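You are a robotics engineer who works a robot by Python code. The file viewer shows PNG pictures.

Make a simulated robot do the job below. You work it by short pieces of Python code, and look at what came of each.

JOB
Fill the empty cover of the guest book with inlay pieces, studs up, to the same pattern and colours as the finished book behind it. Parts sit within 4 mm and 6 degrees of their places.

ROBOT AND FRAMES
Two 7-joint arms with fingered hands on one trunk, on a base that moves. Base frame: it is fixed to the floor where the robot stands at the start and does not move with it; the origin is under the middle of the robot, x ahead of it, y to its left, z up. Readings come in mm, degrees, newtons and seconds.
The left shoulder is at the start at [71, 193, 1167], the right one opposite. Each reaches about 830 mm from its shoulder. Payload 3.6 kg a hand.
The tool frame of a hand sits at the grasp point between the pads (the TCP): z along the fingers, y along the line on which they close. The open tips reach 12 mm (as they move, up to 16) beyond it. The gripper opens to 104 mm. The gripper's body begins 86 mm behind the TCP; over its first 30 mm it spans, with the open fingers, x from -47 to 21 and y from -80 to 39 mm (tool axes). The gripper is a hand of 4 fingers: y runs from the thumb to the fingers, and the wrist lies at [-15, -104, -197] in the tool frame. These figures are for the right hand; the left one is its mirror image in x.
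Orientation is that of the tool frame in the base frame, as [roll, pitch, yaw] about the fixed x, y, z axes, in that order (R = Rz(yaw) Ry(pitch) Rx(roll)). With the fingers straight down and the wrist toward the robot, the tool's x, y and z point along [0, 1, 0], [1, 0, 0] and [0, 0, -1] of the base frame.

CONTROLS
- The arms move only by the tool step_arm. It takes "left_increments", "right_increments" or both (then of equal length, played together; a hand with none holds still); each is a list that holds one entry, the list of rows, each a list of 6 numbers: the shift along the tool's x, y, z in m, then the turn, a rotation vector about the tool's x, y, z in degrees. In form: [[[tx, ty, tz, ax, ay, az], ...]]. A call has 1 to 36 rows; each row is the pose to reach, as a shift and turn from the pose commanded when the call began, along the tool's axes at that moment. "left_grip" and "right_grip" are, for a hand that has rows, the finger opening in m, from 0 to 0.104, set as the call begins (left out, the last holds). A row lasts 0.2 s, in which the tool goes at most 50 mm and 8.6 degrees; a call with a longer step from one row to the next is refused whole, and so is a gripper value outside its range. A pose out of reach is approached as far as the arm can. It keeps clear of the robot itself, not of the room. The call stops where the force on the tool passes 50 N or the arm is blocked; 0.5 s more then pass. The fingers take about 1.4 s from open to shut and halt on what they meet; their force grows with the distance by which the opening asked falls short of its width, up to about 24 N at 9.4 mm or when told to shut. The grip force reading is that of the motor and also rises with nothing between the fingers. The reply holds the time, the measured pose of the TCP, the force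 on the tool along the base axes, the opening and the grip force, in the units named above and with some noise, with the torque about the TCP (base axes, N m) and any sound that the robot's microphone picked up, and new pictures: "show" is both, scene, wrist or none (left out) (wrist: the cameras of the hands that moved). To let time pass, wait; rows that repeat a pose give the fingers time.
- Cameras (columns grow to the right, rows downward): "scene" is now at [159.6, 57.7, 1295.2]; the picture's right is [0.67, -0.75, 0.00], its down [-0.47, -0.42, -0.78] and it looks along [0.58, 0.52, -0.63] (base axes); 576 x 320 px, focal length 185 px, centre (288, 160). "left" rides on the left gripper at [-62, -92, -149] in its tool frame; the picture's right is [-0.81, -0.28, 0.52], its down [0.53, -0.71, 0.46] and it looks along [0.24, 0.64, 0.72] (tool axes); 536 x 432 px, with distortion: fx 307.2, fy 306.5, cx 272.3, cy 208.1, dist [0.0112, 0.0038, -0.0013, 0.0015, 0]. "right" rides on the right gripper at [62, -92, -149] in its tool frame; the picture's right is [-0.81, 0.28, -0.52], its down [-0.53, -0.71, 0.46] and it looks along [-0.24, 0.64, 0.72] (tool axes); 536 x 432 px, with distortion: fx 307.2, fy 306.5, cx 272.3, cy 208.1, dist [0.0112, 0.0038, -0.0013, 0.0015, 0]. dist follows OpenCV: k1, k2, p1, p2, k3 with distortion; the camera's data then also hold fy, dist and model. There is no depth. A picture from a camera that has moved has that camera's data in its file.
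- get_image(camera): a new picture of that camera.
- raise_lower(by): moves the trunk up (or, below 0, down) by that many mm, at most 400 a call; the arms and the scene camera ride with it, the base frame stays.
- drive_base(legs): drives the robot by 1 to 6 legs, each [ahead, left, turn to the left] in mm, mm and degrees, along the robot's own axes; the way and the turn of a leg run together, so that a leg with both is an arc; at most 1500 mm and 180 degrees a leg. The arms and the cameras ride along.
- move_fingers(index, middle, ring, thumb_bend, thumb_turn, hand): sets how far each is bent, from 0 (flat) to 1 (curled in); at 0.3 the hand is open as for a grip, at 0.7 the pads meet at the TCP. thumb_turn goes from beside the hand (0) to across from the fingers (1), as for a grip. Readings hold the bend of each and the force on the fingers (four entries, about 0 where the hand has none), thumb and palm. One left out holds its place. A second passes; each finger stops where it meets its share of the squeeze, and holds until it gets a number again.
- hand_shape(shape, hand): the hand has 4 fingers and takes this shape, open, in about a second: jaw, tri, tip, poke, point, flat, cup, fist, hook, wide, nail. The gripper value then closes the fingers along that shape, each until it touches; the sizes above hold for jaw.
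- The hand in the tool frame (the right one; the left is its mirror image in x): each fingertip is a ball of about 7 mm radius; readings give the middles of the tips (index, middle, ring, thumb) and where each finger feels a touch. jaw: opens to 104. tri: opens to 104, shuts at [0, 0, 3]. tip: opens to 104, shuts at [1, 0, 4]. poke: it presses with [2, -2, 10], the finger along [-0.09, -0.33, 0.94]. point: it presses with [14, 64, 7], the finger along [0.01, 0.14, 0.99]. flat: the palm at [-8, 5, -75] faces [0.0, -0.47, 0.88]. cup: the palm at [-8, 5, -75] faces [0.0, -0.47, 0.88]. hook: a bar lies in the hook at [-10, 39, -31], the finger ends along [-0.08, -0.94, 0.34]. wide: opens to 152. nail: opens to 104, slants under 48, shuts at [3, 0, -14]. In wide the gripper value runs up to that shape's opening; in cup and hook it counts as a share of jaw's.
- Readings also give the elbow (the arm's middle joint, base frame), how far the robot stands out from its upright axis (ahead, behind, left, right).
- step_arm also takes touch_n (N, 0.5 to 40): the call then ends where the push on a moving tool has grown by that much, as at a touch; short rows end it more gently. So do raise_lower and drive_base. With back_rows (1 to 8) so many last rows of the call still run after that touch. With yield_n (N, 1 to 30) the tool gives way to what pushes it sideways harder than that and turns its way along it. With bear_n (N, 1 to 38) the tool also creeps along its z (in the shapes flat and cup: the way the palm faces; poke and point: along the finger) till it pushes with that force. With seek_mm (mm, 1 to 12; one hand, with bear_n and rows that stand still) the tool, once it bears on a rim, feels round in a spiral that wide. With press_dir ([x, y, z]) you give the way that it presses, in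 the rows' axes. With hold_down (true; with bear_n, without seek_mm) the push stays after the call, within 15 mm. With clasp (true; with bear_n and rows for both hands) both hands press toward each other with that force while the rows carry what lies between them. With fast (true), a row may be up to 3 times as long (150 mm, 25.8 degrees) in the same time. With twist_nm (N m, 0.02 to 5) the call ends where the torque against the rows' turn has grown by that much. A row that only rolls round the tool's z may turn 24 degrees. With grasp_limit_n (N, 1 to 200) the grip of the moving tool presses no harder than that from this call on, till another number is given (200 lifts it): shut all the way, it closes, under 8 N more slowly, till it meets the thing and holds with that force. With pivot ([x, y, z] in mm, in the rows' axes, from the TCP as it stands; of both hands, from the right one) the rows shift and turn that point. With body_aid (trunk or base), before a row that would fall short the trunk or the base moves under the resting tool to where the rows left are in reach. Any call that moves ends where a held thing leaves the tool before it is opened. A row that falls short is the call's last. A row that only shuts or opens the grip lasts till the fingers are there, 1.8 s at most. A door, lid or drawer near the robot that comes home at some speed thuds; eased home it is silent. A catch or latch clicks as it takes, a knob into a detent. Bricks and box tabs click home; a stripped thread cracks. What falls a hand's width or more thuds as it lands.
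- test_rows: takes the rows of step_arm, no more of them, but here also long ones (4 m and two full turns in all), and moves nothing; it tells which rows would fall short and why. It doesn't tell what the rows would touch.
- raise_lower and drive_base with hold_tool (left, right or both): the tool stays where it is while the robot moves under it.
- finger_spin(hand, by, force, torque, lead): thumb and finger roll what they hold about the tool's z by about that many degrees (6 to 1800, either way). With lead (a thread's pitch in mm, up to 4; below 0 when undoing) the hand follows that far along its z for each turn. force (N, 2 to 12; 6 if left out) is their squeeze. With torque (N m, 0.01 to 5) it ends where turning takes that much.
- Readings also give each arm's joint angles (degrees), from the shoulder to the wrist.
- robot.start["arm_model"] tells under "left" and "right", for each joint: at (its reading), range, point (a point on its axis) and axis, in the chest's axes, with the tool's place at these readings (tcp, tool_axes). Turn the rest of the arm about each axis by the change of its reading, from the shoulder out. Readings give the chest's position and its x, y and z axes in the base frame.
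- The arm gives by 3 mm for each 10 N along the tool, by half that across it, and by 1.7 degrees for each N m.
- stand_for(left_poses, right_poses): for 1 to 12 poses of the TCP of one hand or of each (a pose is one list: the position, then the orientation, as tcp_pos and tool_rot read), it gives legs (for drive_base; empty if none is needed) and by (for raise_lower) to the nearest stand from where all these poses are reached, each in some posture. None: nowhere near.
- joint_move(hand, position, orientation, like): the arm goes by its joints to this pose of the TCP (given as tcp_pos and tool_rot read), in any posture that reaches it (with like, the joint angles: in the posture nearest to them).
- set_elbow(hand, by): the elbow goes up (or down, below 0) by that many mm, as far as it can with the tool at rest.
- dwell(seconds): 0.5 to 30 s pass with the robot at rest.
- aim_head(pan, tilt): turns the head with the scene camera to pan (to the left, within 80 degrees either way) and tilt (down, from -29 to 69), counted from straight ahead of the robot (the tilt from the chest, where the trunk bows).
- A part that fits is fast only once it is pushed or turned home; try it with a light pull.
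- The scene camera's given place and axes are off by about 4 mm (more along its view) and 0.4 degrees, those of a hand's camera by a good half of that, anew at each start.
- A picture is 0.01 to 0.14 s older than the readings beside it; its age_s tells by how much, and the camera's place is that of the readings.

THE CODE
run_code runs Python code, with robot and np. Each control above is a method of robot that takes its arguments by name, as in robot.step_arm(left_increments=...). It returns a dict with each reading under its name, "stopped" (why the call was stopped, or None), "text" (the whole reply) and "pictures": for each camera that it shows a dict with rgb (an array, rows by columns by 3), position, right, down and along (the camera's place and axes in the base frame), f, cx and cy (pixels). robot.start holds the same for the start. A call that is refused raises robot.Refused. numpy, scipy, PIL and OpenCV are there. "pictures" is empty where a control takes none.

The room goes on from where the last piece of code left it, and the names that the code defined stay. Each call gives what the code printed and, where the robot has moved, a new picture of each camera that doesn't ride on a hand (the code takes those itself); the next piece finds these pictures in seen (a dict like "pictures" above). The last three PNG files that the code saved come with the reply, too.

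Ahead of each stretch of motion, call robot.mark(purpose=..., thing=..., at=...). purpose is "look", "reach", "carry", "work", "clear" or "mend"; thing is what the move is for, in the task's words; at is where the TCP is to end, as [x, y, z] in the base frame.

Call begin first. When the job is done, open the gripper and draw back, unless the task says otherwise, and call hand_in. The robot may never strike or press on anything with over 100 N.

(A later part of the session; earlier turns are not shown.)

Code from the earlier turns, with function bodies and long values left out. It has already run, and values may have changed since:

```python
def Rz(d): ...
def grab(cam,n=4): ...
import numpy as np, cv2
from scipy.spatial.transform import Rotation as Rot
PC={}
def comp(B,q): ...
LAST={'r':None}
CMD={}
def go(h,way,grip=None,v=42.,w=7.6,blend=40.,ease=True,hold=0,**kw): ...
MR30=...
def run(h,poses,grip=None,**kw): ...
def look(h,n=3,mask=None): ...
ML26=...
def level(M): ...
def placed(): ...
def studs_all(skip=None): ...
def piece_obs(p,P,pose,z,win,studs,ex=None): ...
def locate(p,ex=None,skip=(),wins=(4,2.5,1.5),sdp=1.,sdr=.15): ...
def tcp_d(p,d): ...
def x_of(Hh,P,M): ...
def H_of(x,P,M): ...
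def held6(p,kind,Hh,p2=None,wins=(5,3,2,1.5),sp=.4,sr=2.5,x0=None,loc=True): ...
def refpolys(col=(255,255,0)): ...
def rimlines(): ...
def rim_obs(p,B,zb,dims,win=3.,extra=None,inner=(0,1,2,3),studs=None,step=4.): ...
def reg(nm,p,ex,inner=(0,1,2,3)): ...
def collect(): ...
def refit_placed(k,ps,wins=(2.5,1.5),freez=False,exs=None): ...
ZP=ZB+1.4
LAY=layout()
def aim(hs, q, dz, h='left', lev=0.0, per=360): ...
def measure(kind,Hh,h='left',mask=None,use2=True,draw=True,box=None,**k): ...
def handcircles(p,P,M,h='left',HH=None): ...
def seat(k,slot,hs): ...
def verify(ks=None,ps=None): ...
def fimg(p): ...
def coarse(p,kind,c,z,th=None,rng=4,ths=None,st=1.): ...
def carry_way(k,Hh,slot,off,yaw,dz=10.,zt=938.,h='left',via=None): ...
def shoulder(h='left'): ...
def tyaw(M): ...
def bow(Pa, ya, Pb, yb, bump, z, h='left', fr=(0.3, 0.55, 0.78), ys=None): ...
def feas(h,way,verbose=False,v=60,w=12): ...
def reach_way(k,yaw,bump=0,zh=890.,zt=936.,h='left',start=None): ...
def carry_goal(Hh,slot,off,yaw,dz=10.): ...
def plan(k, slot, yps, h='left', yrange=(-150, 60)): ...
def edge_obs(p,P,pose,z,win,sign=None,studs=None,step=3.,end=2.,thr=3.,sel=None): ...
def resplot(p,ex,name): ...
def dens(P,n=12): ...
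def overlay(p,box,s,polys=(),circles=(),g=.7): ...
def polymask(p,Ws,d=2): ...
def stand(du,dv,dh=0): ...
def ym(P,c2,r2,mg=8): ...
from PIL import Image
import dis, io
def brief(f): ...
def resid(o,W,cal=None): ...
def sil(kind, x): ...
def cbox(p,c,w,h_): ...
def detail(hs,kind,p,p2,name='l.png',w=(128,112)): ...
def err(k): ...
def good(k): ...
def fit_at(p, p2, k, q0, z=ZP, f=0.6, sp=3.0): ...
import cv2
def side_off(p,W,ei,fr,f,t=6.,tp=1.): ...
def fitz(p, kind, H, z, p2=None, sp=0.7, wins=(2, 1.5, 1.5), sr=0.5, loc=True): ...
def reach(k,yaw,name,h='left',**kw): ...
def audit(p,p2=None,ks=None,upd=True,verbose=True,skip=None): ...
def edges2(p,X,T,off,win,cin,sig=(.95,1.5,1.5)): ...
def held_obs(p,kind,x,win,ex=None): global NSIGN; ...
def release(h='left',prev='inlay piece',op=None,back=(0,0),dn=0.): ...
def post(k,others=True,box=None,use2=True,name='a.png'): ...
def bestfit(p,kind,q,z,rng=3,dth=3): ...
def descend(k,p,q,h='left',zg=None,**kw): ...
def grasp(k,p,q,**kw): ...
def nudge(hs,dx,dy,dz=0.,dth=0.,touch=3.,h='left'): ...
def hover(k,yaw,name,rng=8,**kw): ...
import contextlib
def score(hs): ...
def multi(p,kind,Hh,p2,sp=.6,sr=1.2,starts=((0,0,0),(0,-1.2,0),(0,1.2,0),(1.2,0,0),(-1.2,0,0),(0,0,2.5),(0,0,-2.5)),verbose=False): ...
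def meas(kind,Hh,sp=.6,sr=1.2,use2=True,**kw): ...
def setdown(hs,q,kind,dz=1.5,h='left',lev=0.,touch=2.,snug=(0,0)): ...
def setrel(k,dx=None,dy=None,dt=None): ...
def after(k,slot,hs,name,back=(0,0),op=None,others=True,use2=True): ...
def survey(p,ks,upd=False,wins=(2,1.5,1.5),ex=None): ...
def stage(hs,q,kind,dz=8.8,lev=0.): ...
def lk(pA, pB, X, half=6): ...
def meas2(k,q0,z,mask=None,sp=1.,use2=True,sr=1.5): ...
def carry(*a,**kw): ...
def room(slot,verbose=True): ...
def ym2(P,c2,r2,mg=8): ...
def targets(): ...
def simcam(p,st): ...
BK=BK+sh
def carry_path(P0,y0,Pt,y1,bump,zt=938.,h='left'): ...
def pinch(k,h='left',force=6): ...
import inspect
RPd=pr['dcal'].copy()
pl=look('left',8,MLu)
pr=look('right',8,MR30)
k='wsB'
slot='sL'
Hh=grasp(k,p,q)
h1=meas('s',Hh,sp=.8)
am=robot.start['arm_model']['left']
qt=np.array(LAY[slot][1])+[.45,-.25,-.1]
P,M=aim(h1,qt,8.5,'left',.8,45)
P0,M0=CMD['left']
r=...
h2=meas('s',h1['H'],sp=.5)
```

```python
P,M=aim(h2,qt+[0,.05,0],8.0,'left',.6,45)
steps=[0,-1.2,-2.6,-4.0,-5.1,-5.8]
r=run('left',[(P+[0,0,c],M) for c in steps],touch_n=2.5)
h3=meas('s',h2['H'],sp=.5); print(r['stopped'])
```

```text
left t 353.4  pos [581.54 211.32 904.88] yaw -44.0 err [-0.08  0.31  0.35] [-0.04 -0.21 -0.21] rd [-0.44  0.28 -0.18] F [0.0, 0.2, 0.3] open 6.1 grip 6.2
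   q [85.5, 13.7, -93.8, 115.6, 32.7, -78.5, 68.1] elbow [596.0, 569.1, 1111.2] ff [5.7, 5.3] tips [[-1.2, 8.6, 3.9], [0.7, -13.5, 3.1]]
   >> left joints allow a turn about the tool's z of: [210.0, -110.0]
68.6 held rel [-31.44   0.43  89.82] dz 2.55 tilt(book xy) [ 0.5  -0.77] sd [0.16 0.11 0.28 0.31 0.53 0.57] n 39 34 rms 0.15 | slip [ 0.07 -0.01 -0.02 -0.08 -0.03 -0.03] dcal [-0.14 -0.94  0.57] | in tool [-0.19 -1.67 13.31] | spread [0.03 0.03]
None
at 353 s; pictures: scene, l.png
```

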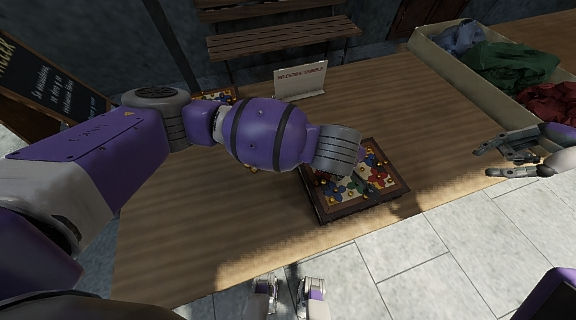

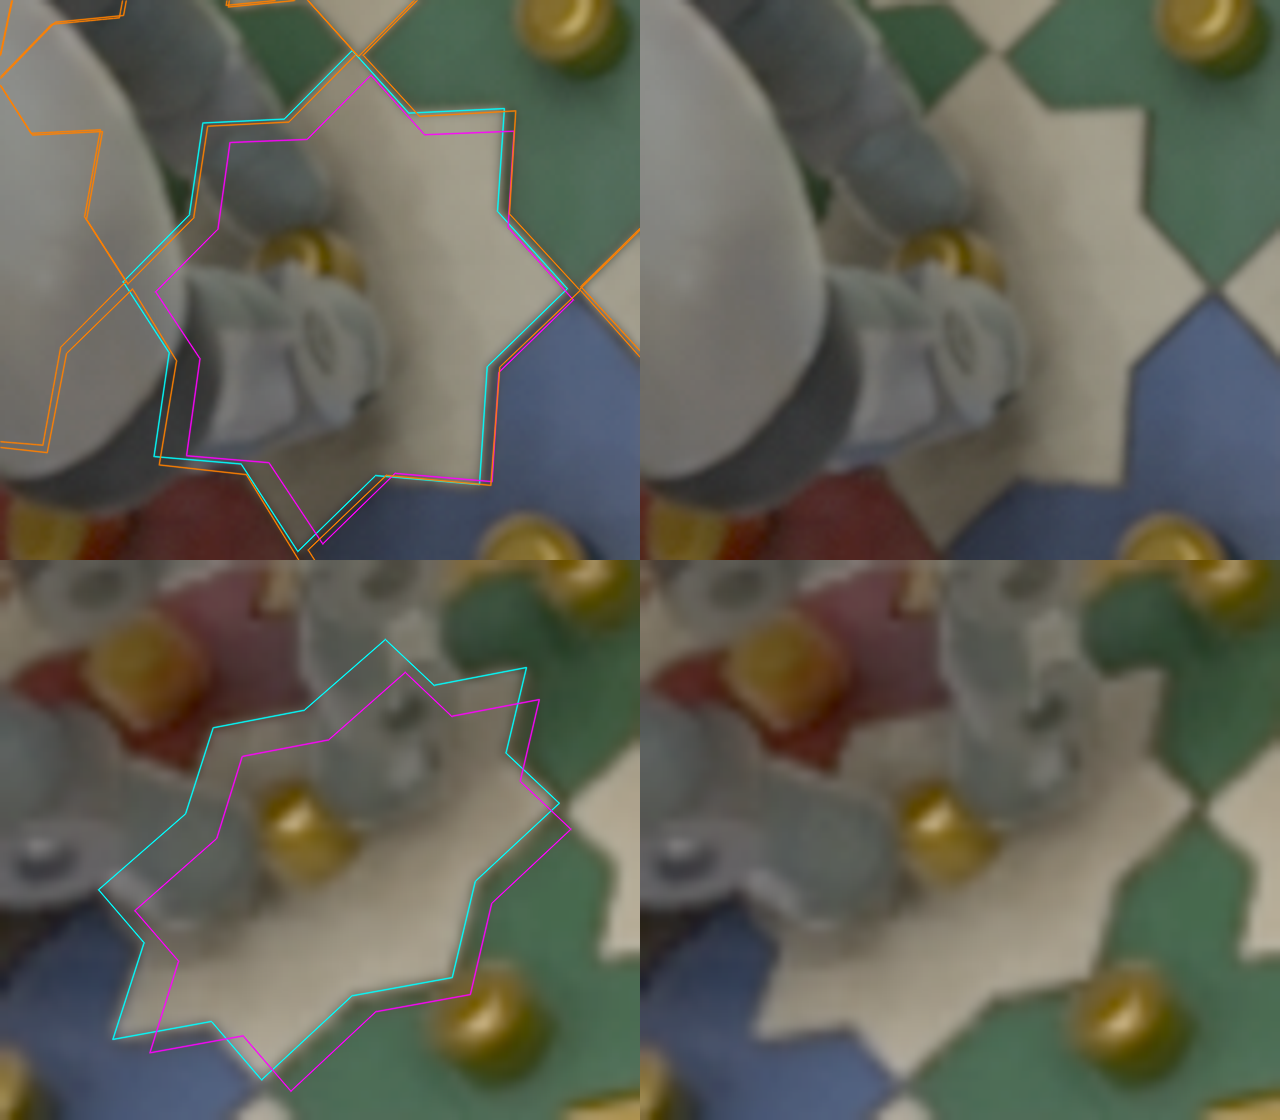

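```python
pa,pb=after(k,slot,h3,'white star inlay piece')
```

```text
left t 355.6  pos [582.45 211.33 925.6 ] yaw -44.0 err [ 0.85  0.25 -0.01] [ 0.   -0.12 -0.15] rd [0.75 0.17 0.6 ] F [0.0, 0.7, -0.5] open 14.0 grip 0.0
   q [87.1, 13.7, -91.7, 117.4, 35.2, -80.8, 67.8] elbow [599.3, 566.2, 1121.5] ff [0.0, 0.1] tips [[-0.3, 16.4, 4.5], [0.2, -15.7, 3.5]]
   >> left joints allow a turn about the tool's z of: [220.0, -110.0]
coarse shift [-0.29 -0.96  0.  ]
   sL err [-0.18 -0.23  0.15] sd [0.08 0.08 0.21] dz -0.1 [39, 48] moved [-0.67 -0.65  0.33]
   cNM err [ 0.05 -0.17  0.38] sd [0.07 0.07 0.17] dz 0.3 [64, 56] moved [-0.33  0.27  0.1 ]
   cFM err [ 0.02 -0.24 -0.05] sd [0.16 0.13 0.38] dz 0.0 [24, 58] moved [-0.5  -0.66  0.1 ]
   cFL err [-0.4   0.72 -0.45] sd [0.11 0.1  0.27] dz 2.2 [30, 15] moved [-0.45  0.47  0.75]
   cNL err [ 0.34 -0.23  0.16] sd [0.06 0.06 0.15] dz -0.1 [61, 56] moved [-0.21  0.1   0.86]
at 356 s; pictures: scene, a.png
```

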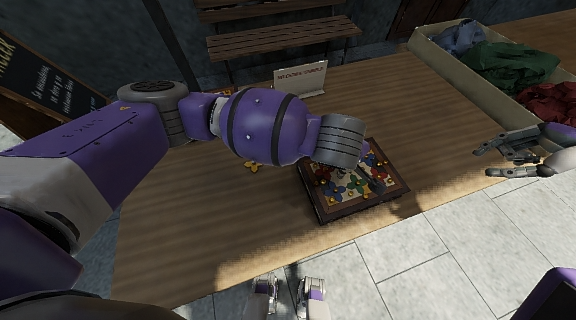

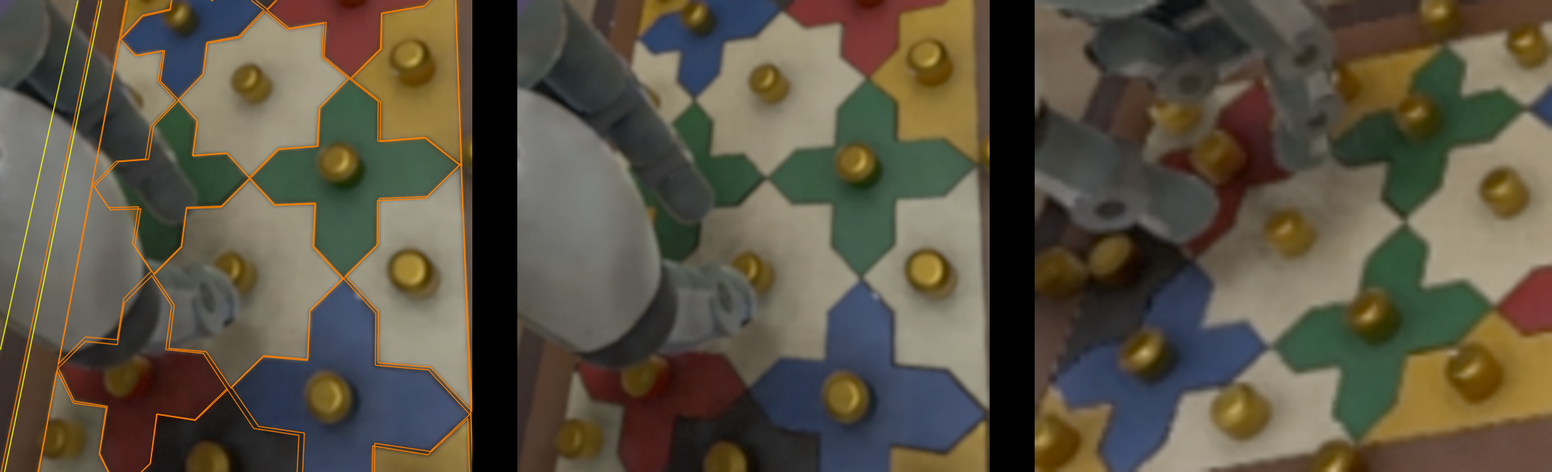

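```python
P0,M0=CMD['left']
cp=np.array([-62,-92,-149.]); cr=np.array([-.81,-.28,.52]); cd=np.array([.53,-.71,.46]); ca=np.array([.24,.64,.72])
cor=np.array([np.r_[comp(BK,np.array([a,b,0]))[:2],ZP] for a in(-115,115) for b in(-83,83)])
def uv(P,M,X):
    d=(X-(P+M@cp))@M; z=d@ca; return np.c_[272.3+307.2*(d@cr)/z,208.1+306.5*(d@cd)/z]
from PIL import ImageDraw
base=Image.fromarray(np.clip(pa['rgb'],0,255).astype('u1')); dr=ImageDraw.Draw(base)
for i,(P,yw) in enumerate([((600,330,1040),0),((620,300,1040),-10),((640,300,1060),0),((600,290,1070),-10),((640,260,1050),0),((560,400,1040),-20)]):
    P=np.array(P,float); M=Rz(yw)@level(M0); U=uv(P,M,cor)[[0,1,3,2]]
    ok=feas('left',[(P0+[0,0,40],M0),(P,M)])
    print(P,yw,U.round().tolist(),ok); dr.polygon([tuple(u) for u in U],outline=['red','green','blue','yellow','cyan','white'][i])
base.resize((1072,864)).save('l.png')
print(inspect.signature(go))
```

```text
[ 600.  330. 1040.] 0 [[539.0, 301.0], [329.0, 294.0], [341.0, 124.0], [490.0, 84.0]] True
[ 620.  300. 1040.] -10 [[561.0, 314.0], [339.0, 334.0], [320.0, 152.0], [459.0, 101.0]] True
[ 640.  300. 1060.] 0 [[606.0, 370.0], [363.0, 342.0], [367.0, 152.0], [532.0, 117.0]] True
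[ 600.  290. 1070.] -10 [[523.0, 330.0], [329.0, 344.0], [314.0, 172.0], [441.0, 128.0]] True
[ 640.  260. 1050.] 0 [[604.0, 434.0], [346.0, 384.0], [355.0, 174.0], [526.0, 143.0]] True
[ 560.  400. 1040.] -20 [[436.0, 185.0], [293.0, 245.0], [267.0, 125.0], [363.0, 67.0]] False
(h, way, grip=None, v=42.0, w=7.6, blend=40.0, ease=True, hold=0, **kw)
at 356 s; pictures: scene, l.png
```

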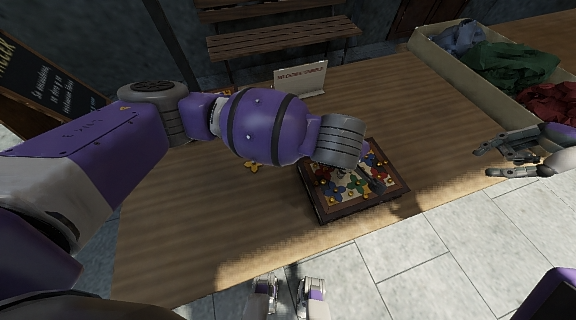

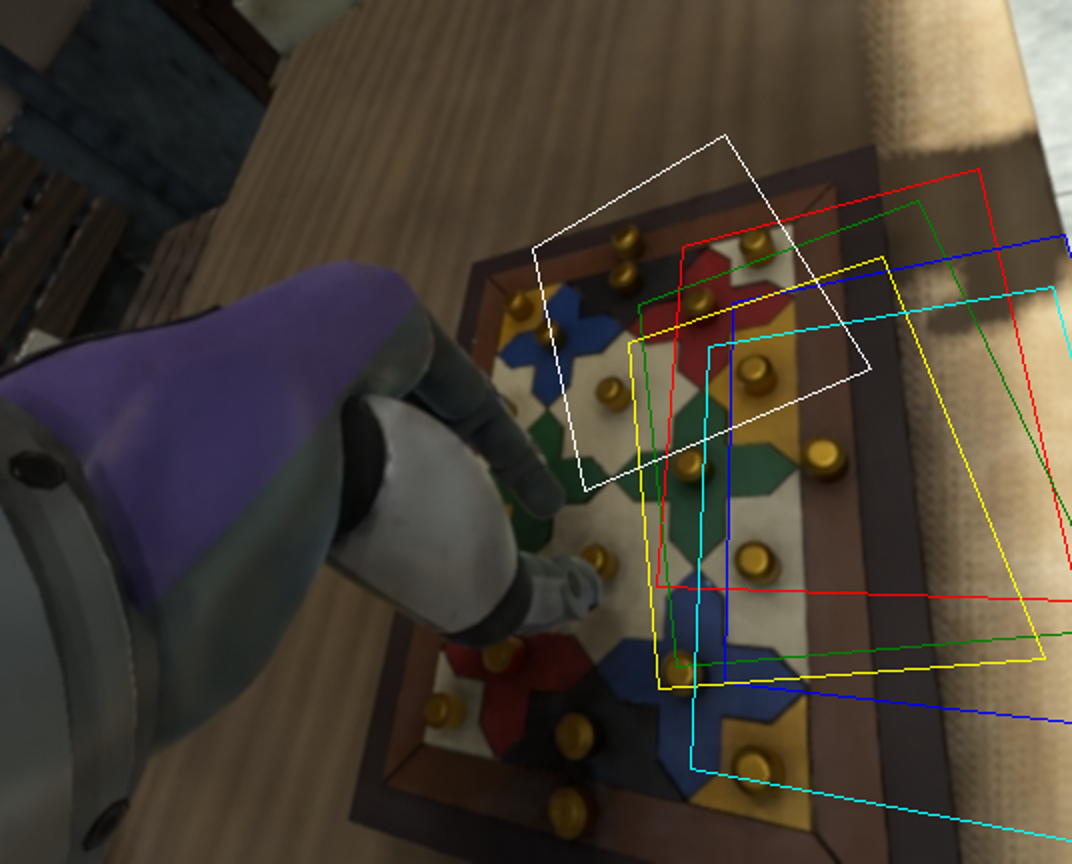

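```python
P0,M0=CMD['left']; M=level(M0); P=np.array([580,370,1060.])
way=[(P0+[0,5,45],M),(P,M)]
assert feas('left',way)
robot.mark(purpose='clear',thing='guest book',at=P.tolist())
go('left',way,grip=50)
pl=look('left',10,ML26); pr=look('right',10,MR30); pr['dcal']=RPd.copy(); ps=grab('scene',8)
overlay(pl,cbox(pl,np.r_[BK[:2],ZP],240,250),5,g=.65).save('l.png')
overlay(pr,cbox(pr,np.r_[BK[:2],ZP],230,170),7,g=.6).save('b.png')
```

```text
Traceback (most recent call last):
  File "code200", line 3, in <module>
    assert feas('left',way)
           ~~~~^^^^^^^^^^^^
AssertionError
at 356 s; pictures: scene
```

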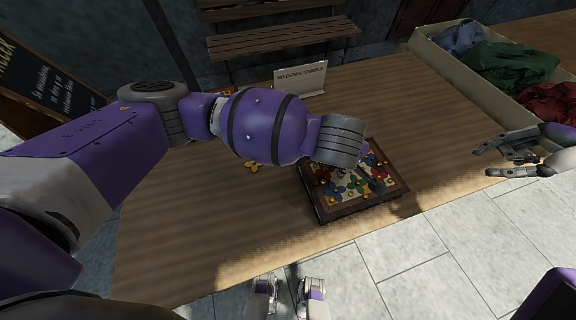

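```python
P0,M0=CMD['left']; M=level(M0); way=None
for P,yw in [((595,370,1050),-5),((600,360,1045),-5),((600,345,1045),-5),((600,330,1040),0)]:
    P=np.array(P,float); w=[(P0+[0,0,42],M),(P,Rz(yw)@M)]; ok=feas('left',w); print(P,yw,ok,uv(P,w[1][1],cor).round().tolist())
    if ok: way=w; break
assert way
robot.mark(purpose='clear',thing='guest book',at=P.tolist())
go('left',way,grip=50)
pl=look('left',10,ML26); pr=look('right',10,MR30); pr['dcal']=RPd.copy(); ps=grab('scene',8)
overlay(pl,cbox(pl,np.r_[BK[:2],ZP],240,250),5,g=.65).save('l.png')
overlay(pr,cbox(pr,np.r_[BK[:2],ZP],230,170),7,g=.6).save('b.png')
```

```text
[ 595.  370. 1050.] -5 True [[525.0, 241.0], [336.0, 262.0], [464.0, 66.0], [333.0, 113.0]]
left t 357.5  pos [ 593.85  370.21 1050.5 ] yaw -48.5 err [-1.15  0.21  0.5 ] [-0.14  0.51  0.29] rd [ 0.85 -0.71  0.6 ] F [0.6, -0.8, -0.1] open 47.4 grip 0.1
   q [98.6, 49.1, -76.2, 143.1, 60.3, -75.8, 53.1] elbow [559.3, 746.7, 1206.3] ff [0.0, 0.0] tips [[1.0, 31.9, 4.5], [-0.1, -33.9, 2.2]]
   >> left joints allow a turn about the tool's z of: [230.0, 0.0]
at 357 s; pictures: scene, l.png, b.png
```

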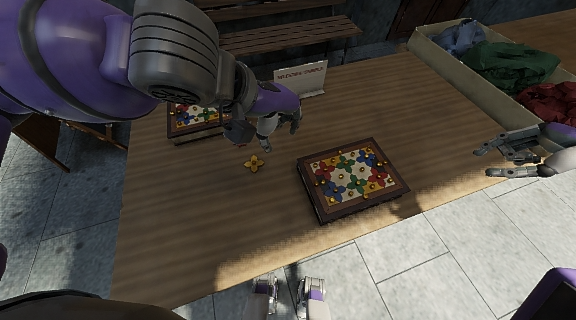

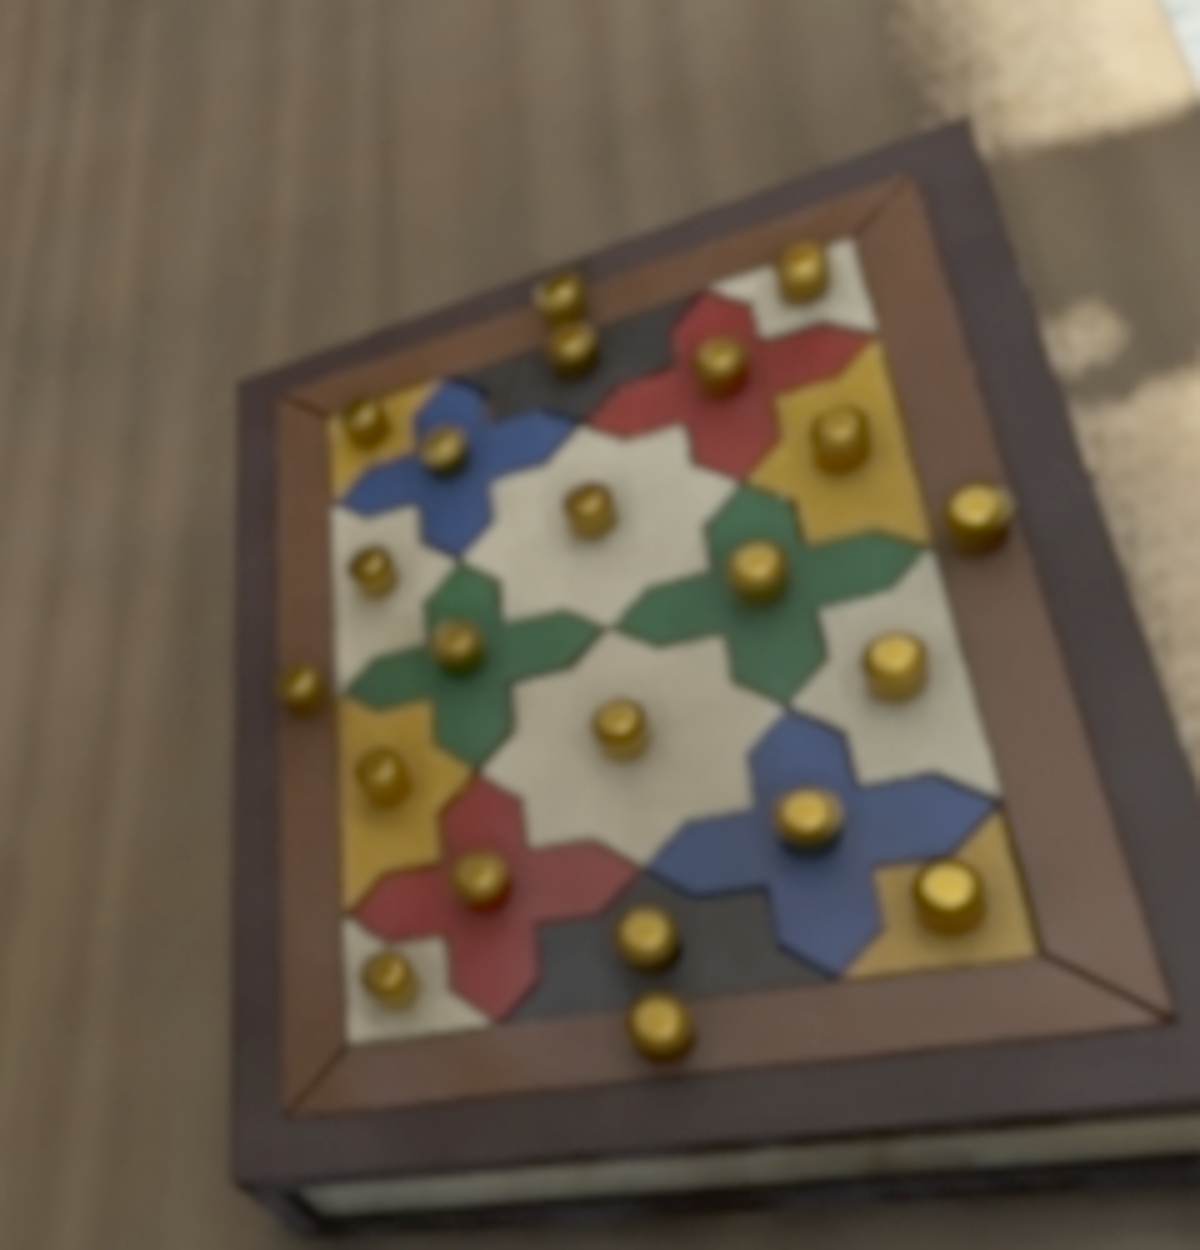

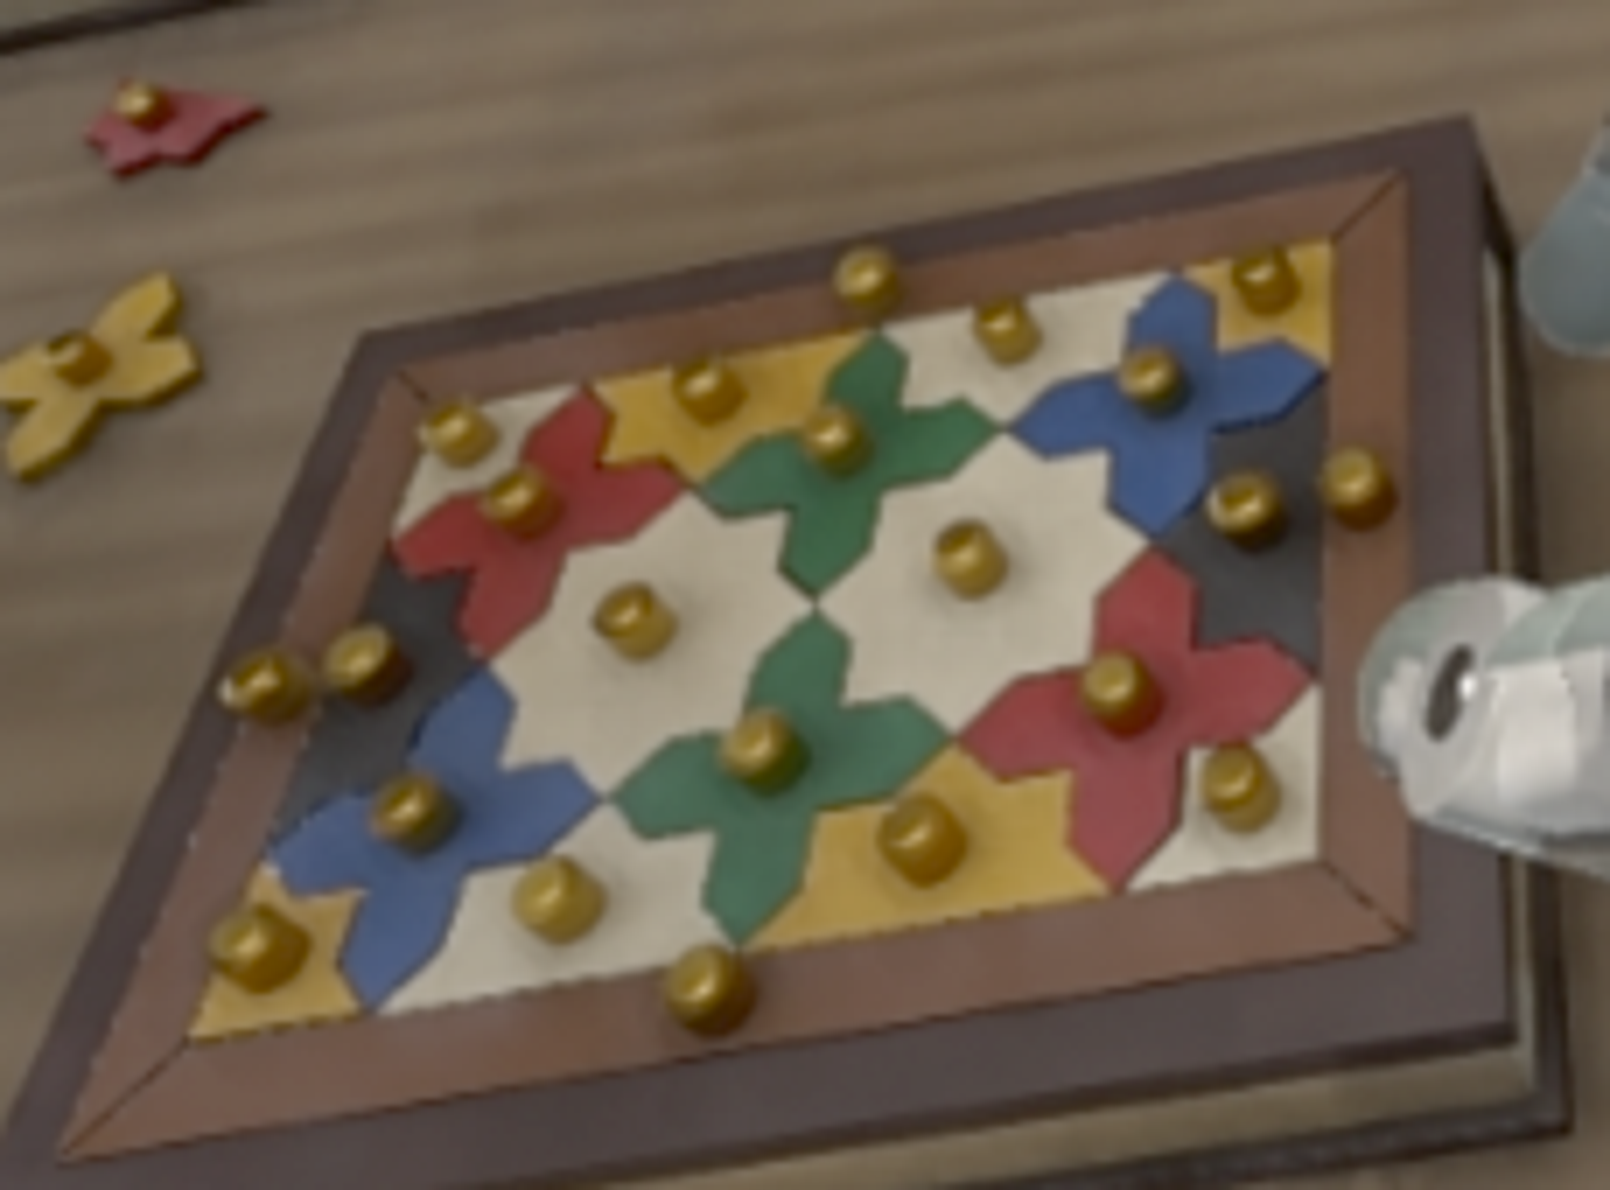

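```python
with contextlib.redirect_stdout(io.StringIO()):
    locate(pl,None); locate(pr,None); a=survey(pl,placed()); b=survey(pr,placed())
print(len(placed()))
for j in placed():
    ea=a[j][1] if j in a else None; eb=b[j][1] if j in b else None
    print('%-7s %-4s'%(PC[j]['slot'],j),ea,eb)
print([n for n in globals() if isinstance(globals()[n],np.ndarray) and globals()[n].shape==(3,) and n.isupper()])
Image.fromarray(np.clip(255*(np.clip(pr['rgb'],0,255)/255.)**.65,0,255).astype('u1')).resize((1608,1296),Image.LANCZOS).save('b.png')
```

```text
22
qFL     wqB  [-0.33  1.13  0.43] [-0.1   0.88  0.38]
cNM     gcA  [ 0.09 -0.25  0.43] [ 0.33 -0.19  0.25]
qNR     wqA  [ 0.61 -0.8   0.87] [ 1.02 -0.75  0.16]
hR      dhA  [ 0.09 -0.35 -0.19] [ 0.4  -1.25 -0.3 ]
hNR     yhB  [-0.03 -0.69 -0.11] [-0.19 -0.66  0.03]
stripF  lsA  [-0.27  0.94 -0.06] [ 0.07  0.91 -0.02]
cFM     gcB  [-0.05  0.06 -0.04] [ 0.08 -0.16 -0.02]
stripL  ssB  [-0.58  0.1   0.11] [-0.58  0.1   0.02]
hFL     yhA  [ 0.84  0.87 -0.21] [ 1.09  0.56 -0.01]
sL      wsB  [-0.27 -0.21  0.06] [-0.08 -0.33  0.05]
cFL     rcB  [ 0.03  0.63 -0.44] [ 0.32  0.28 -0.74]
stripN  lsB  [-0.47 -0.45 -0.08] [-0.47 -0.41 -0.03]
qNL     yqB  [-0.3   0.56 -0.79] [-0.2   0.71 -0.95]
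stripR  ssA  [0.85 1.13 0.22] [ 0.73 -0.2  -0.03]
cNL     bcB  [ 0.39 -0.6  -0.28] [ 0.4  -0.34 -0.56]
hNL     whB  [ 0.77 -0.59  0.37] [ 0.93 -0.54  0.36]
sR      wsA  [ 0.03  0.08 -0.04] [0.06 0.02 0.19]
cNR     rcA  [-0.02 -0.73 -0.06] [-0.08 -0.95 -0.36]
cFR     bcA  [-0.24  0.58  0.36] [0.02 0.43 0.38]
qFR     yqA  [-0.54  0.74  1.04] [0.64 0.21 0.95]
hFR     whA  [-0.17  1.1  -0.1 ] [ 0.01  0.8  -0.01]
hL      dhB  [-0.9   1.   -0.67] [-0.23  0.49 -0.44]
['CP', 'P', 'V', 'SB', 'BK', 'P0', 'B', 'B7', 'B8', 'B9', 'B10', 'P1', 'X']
at 357 s; pictures: b.png
```

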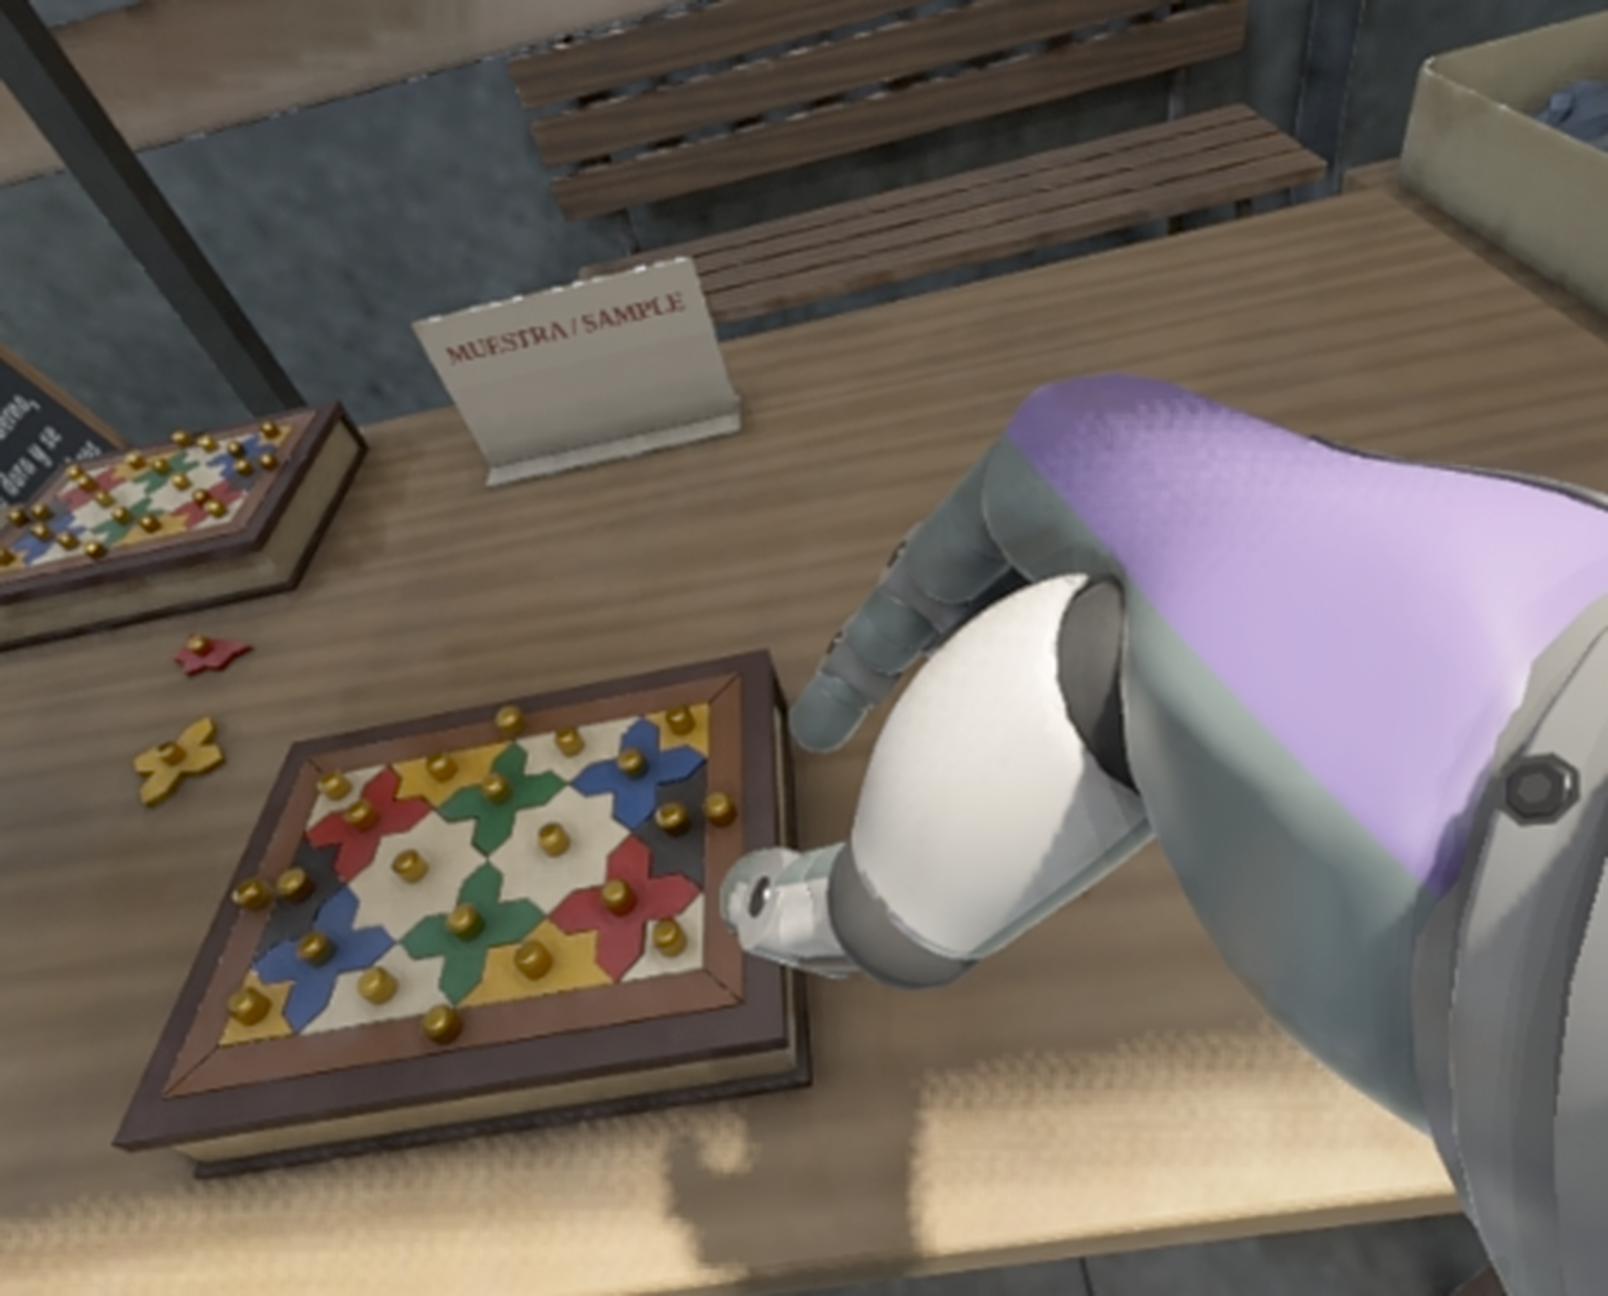

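```python
im=np.clip(255*(np.clip(pr['rgb'],0,255)/255.)**.65,0,255).astype('u1')
def flat(src):
    dst=np.float32([[60,60],[740,60],[740,540],[60,540]])
    return cv2.warpPerspective(im,cv2.getPerspectiveTransform(np.float32(src)/3,dst),(800,600),flags=cv2.INTER_CUBIC)
A=flat([[313,760],[739,675],[741,1001],[165,1097]])
B_=flat([[62,473],[312,420],[240,533],[-62,600]])
crop=Image.fromarray(im).crop((0,125,130,220)).resize((1300,950),Image.LANCZOS); crop.save('l.png')
Image.fromarray(np.hstack([B_,A])).save('b.png')
```

```text
at 357 s; pictures: l.png, b.png
```

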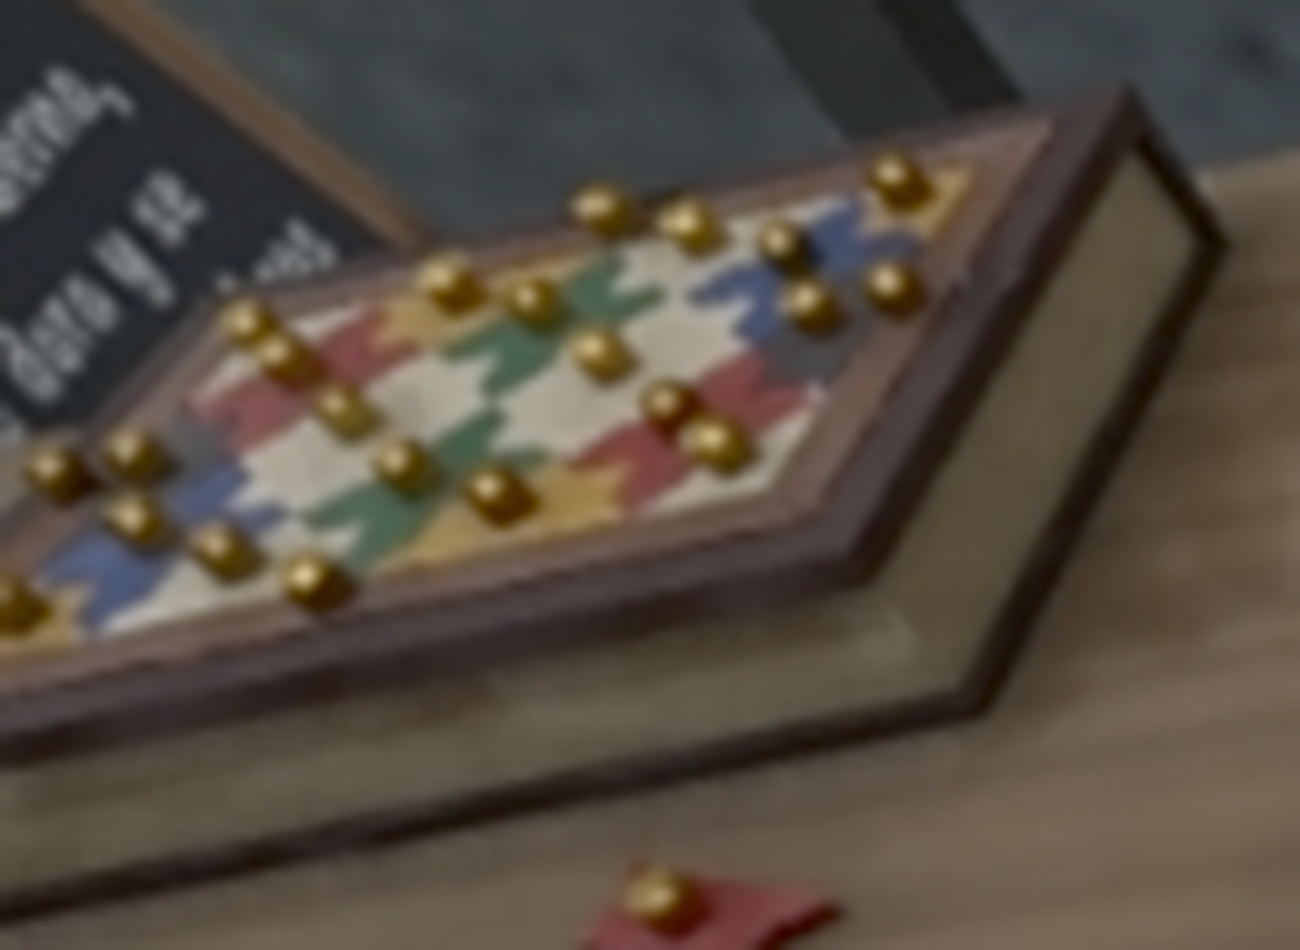

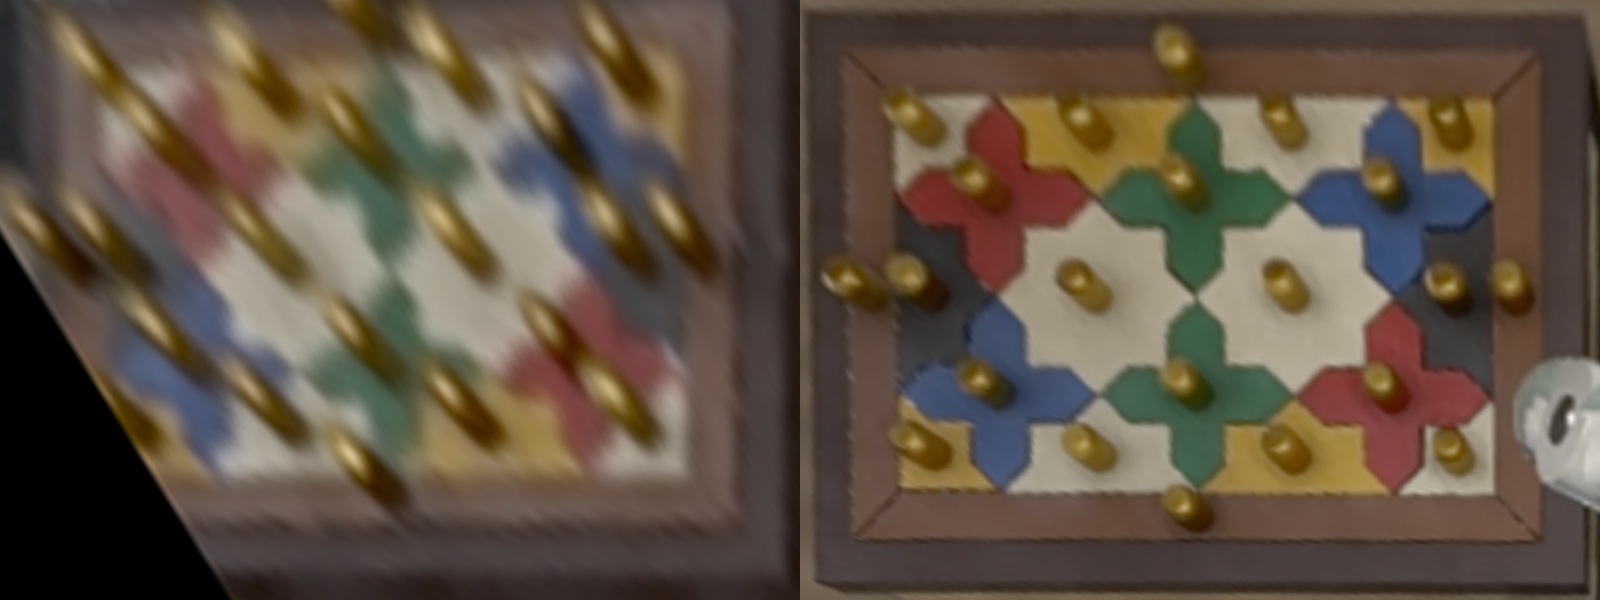

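Request:
hand_in()

```text
Handed in.
```

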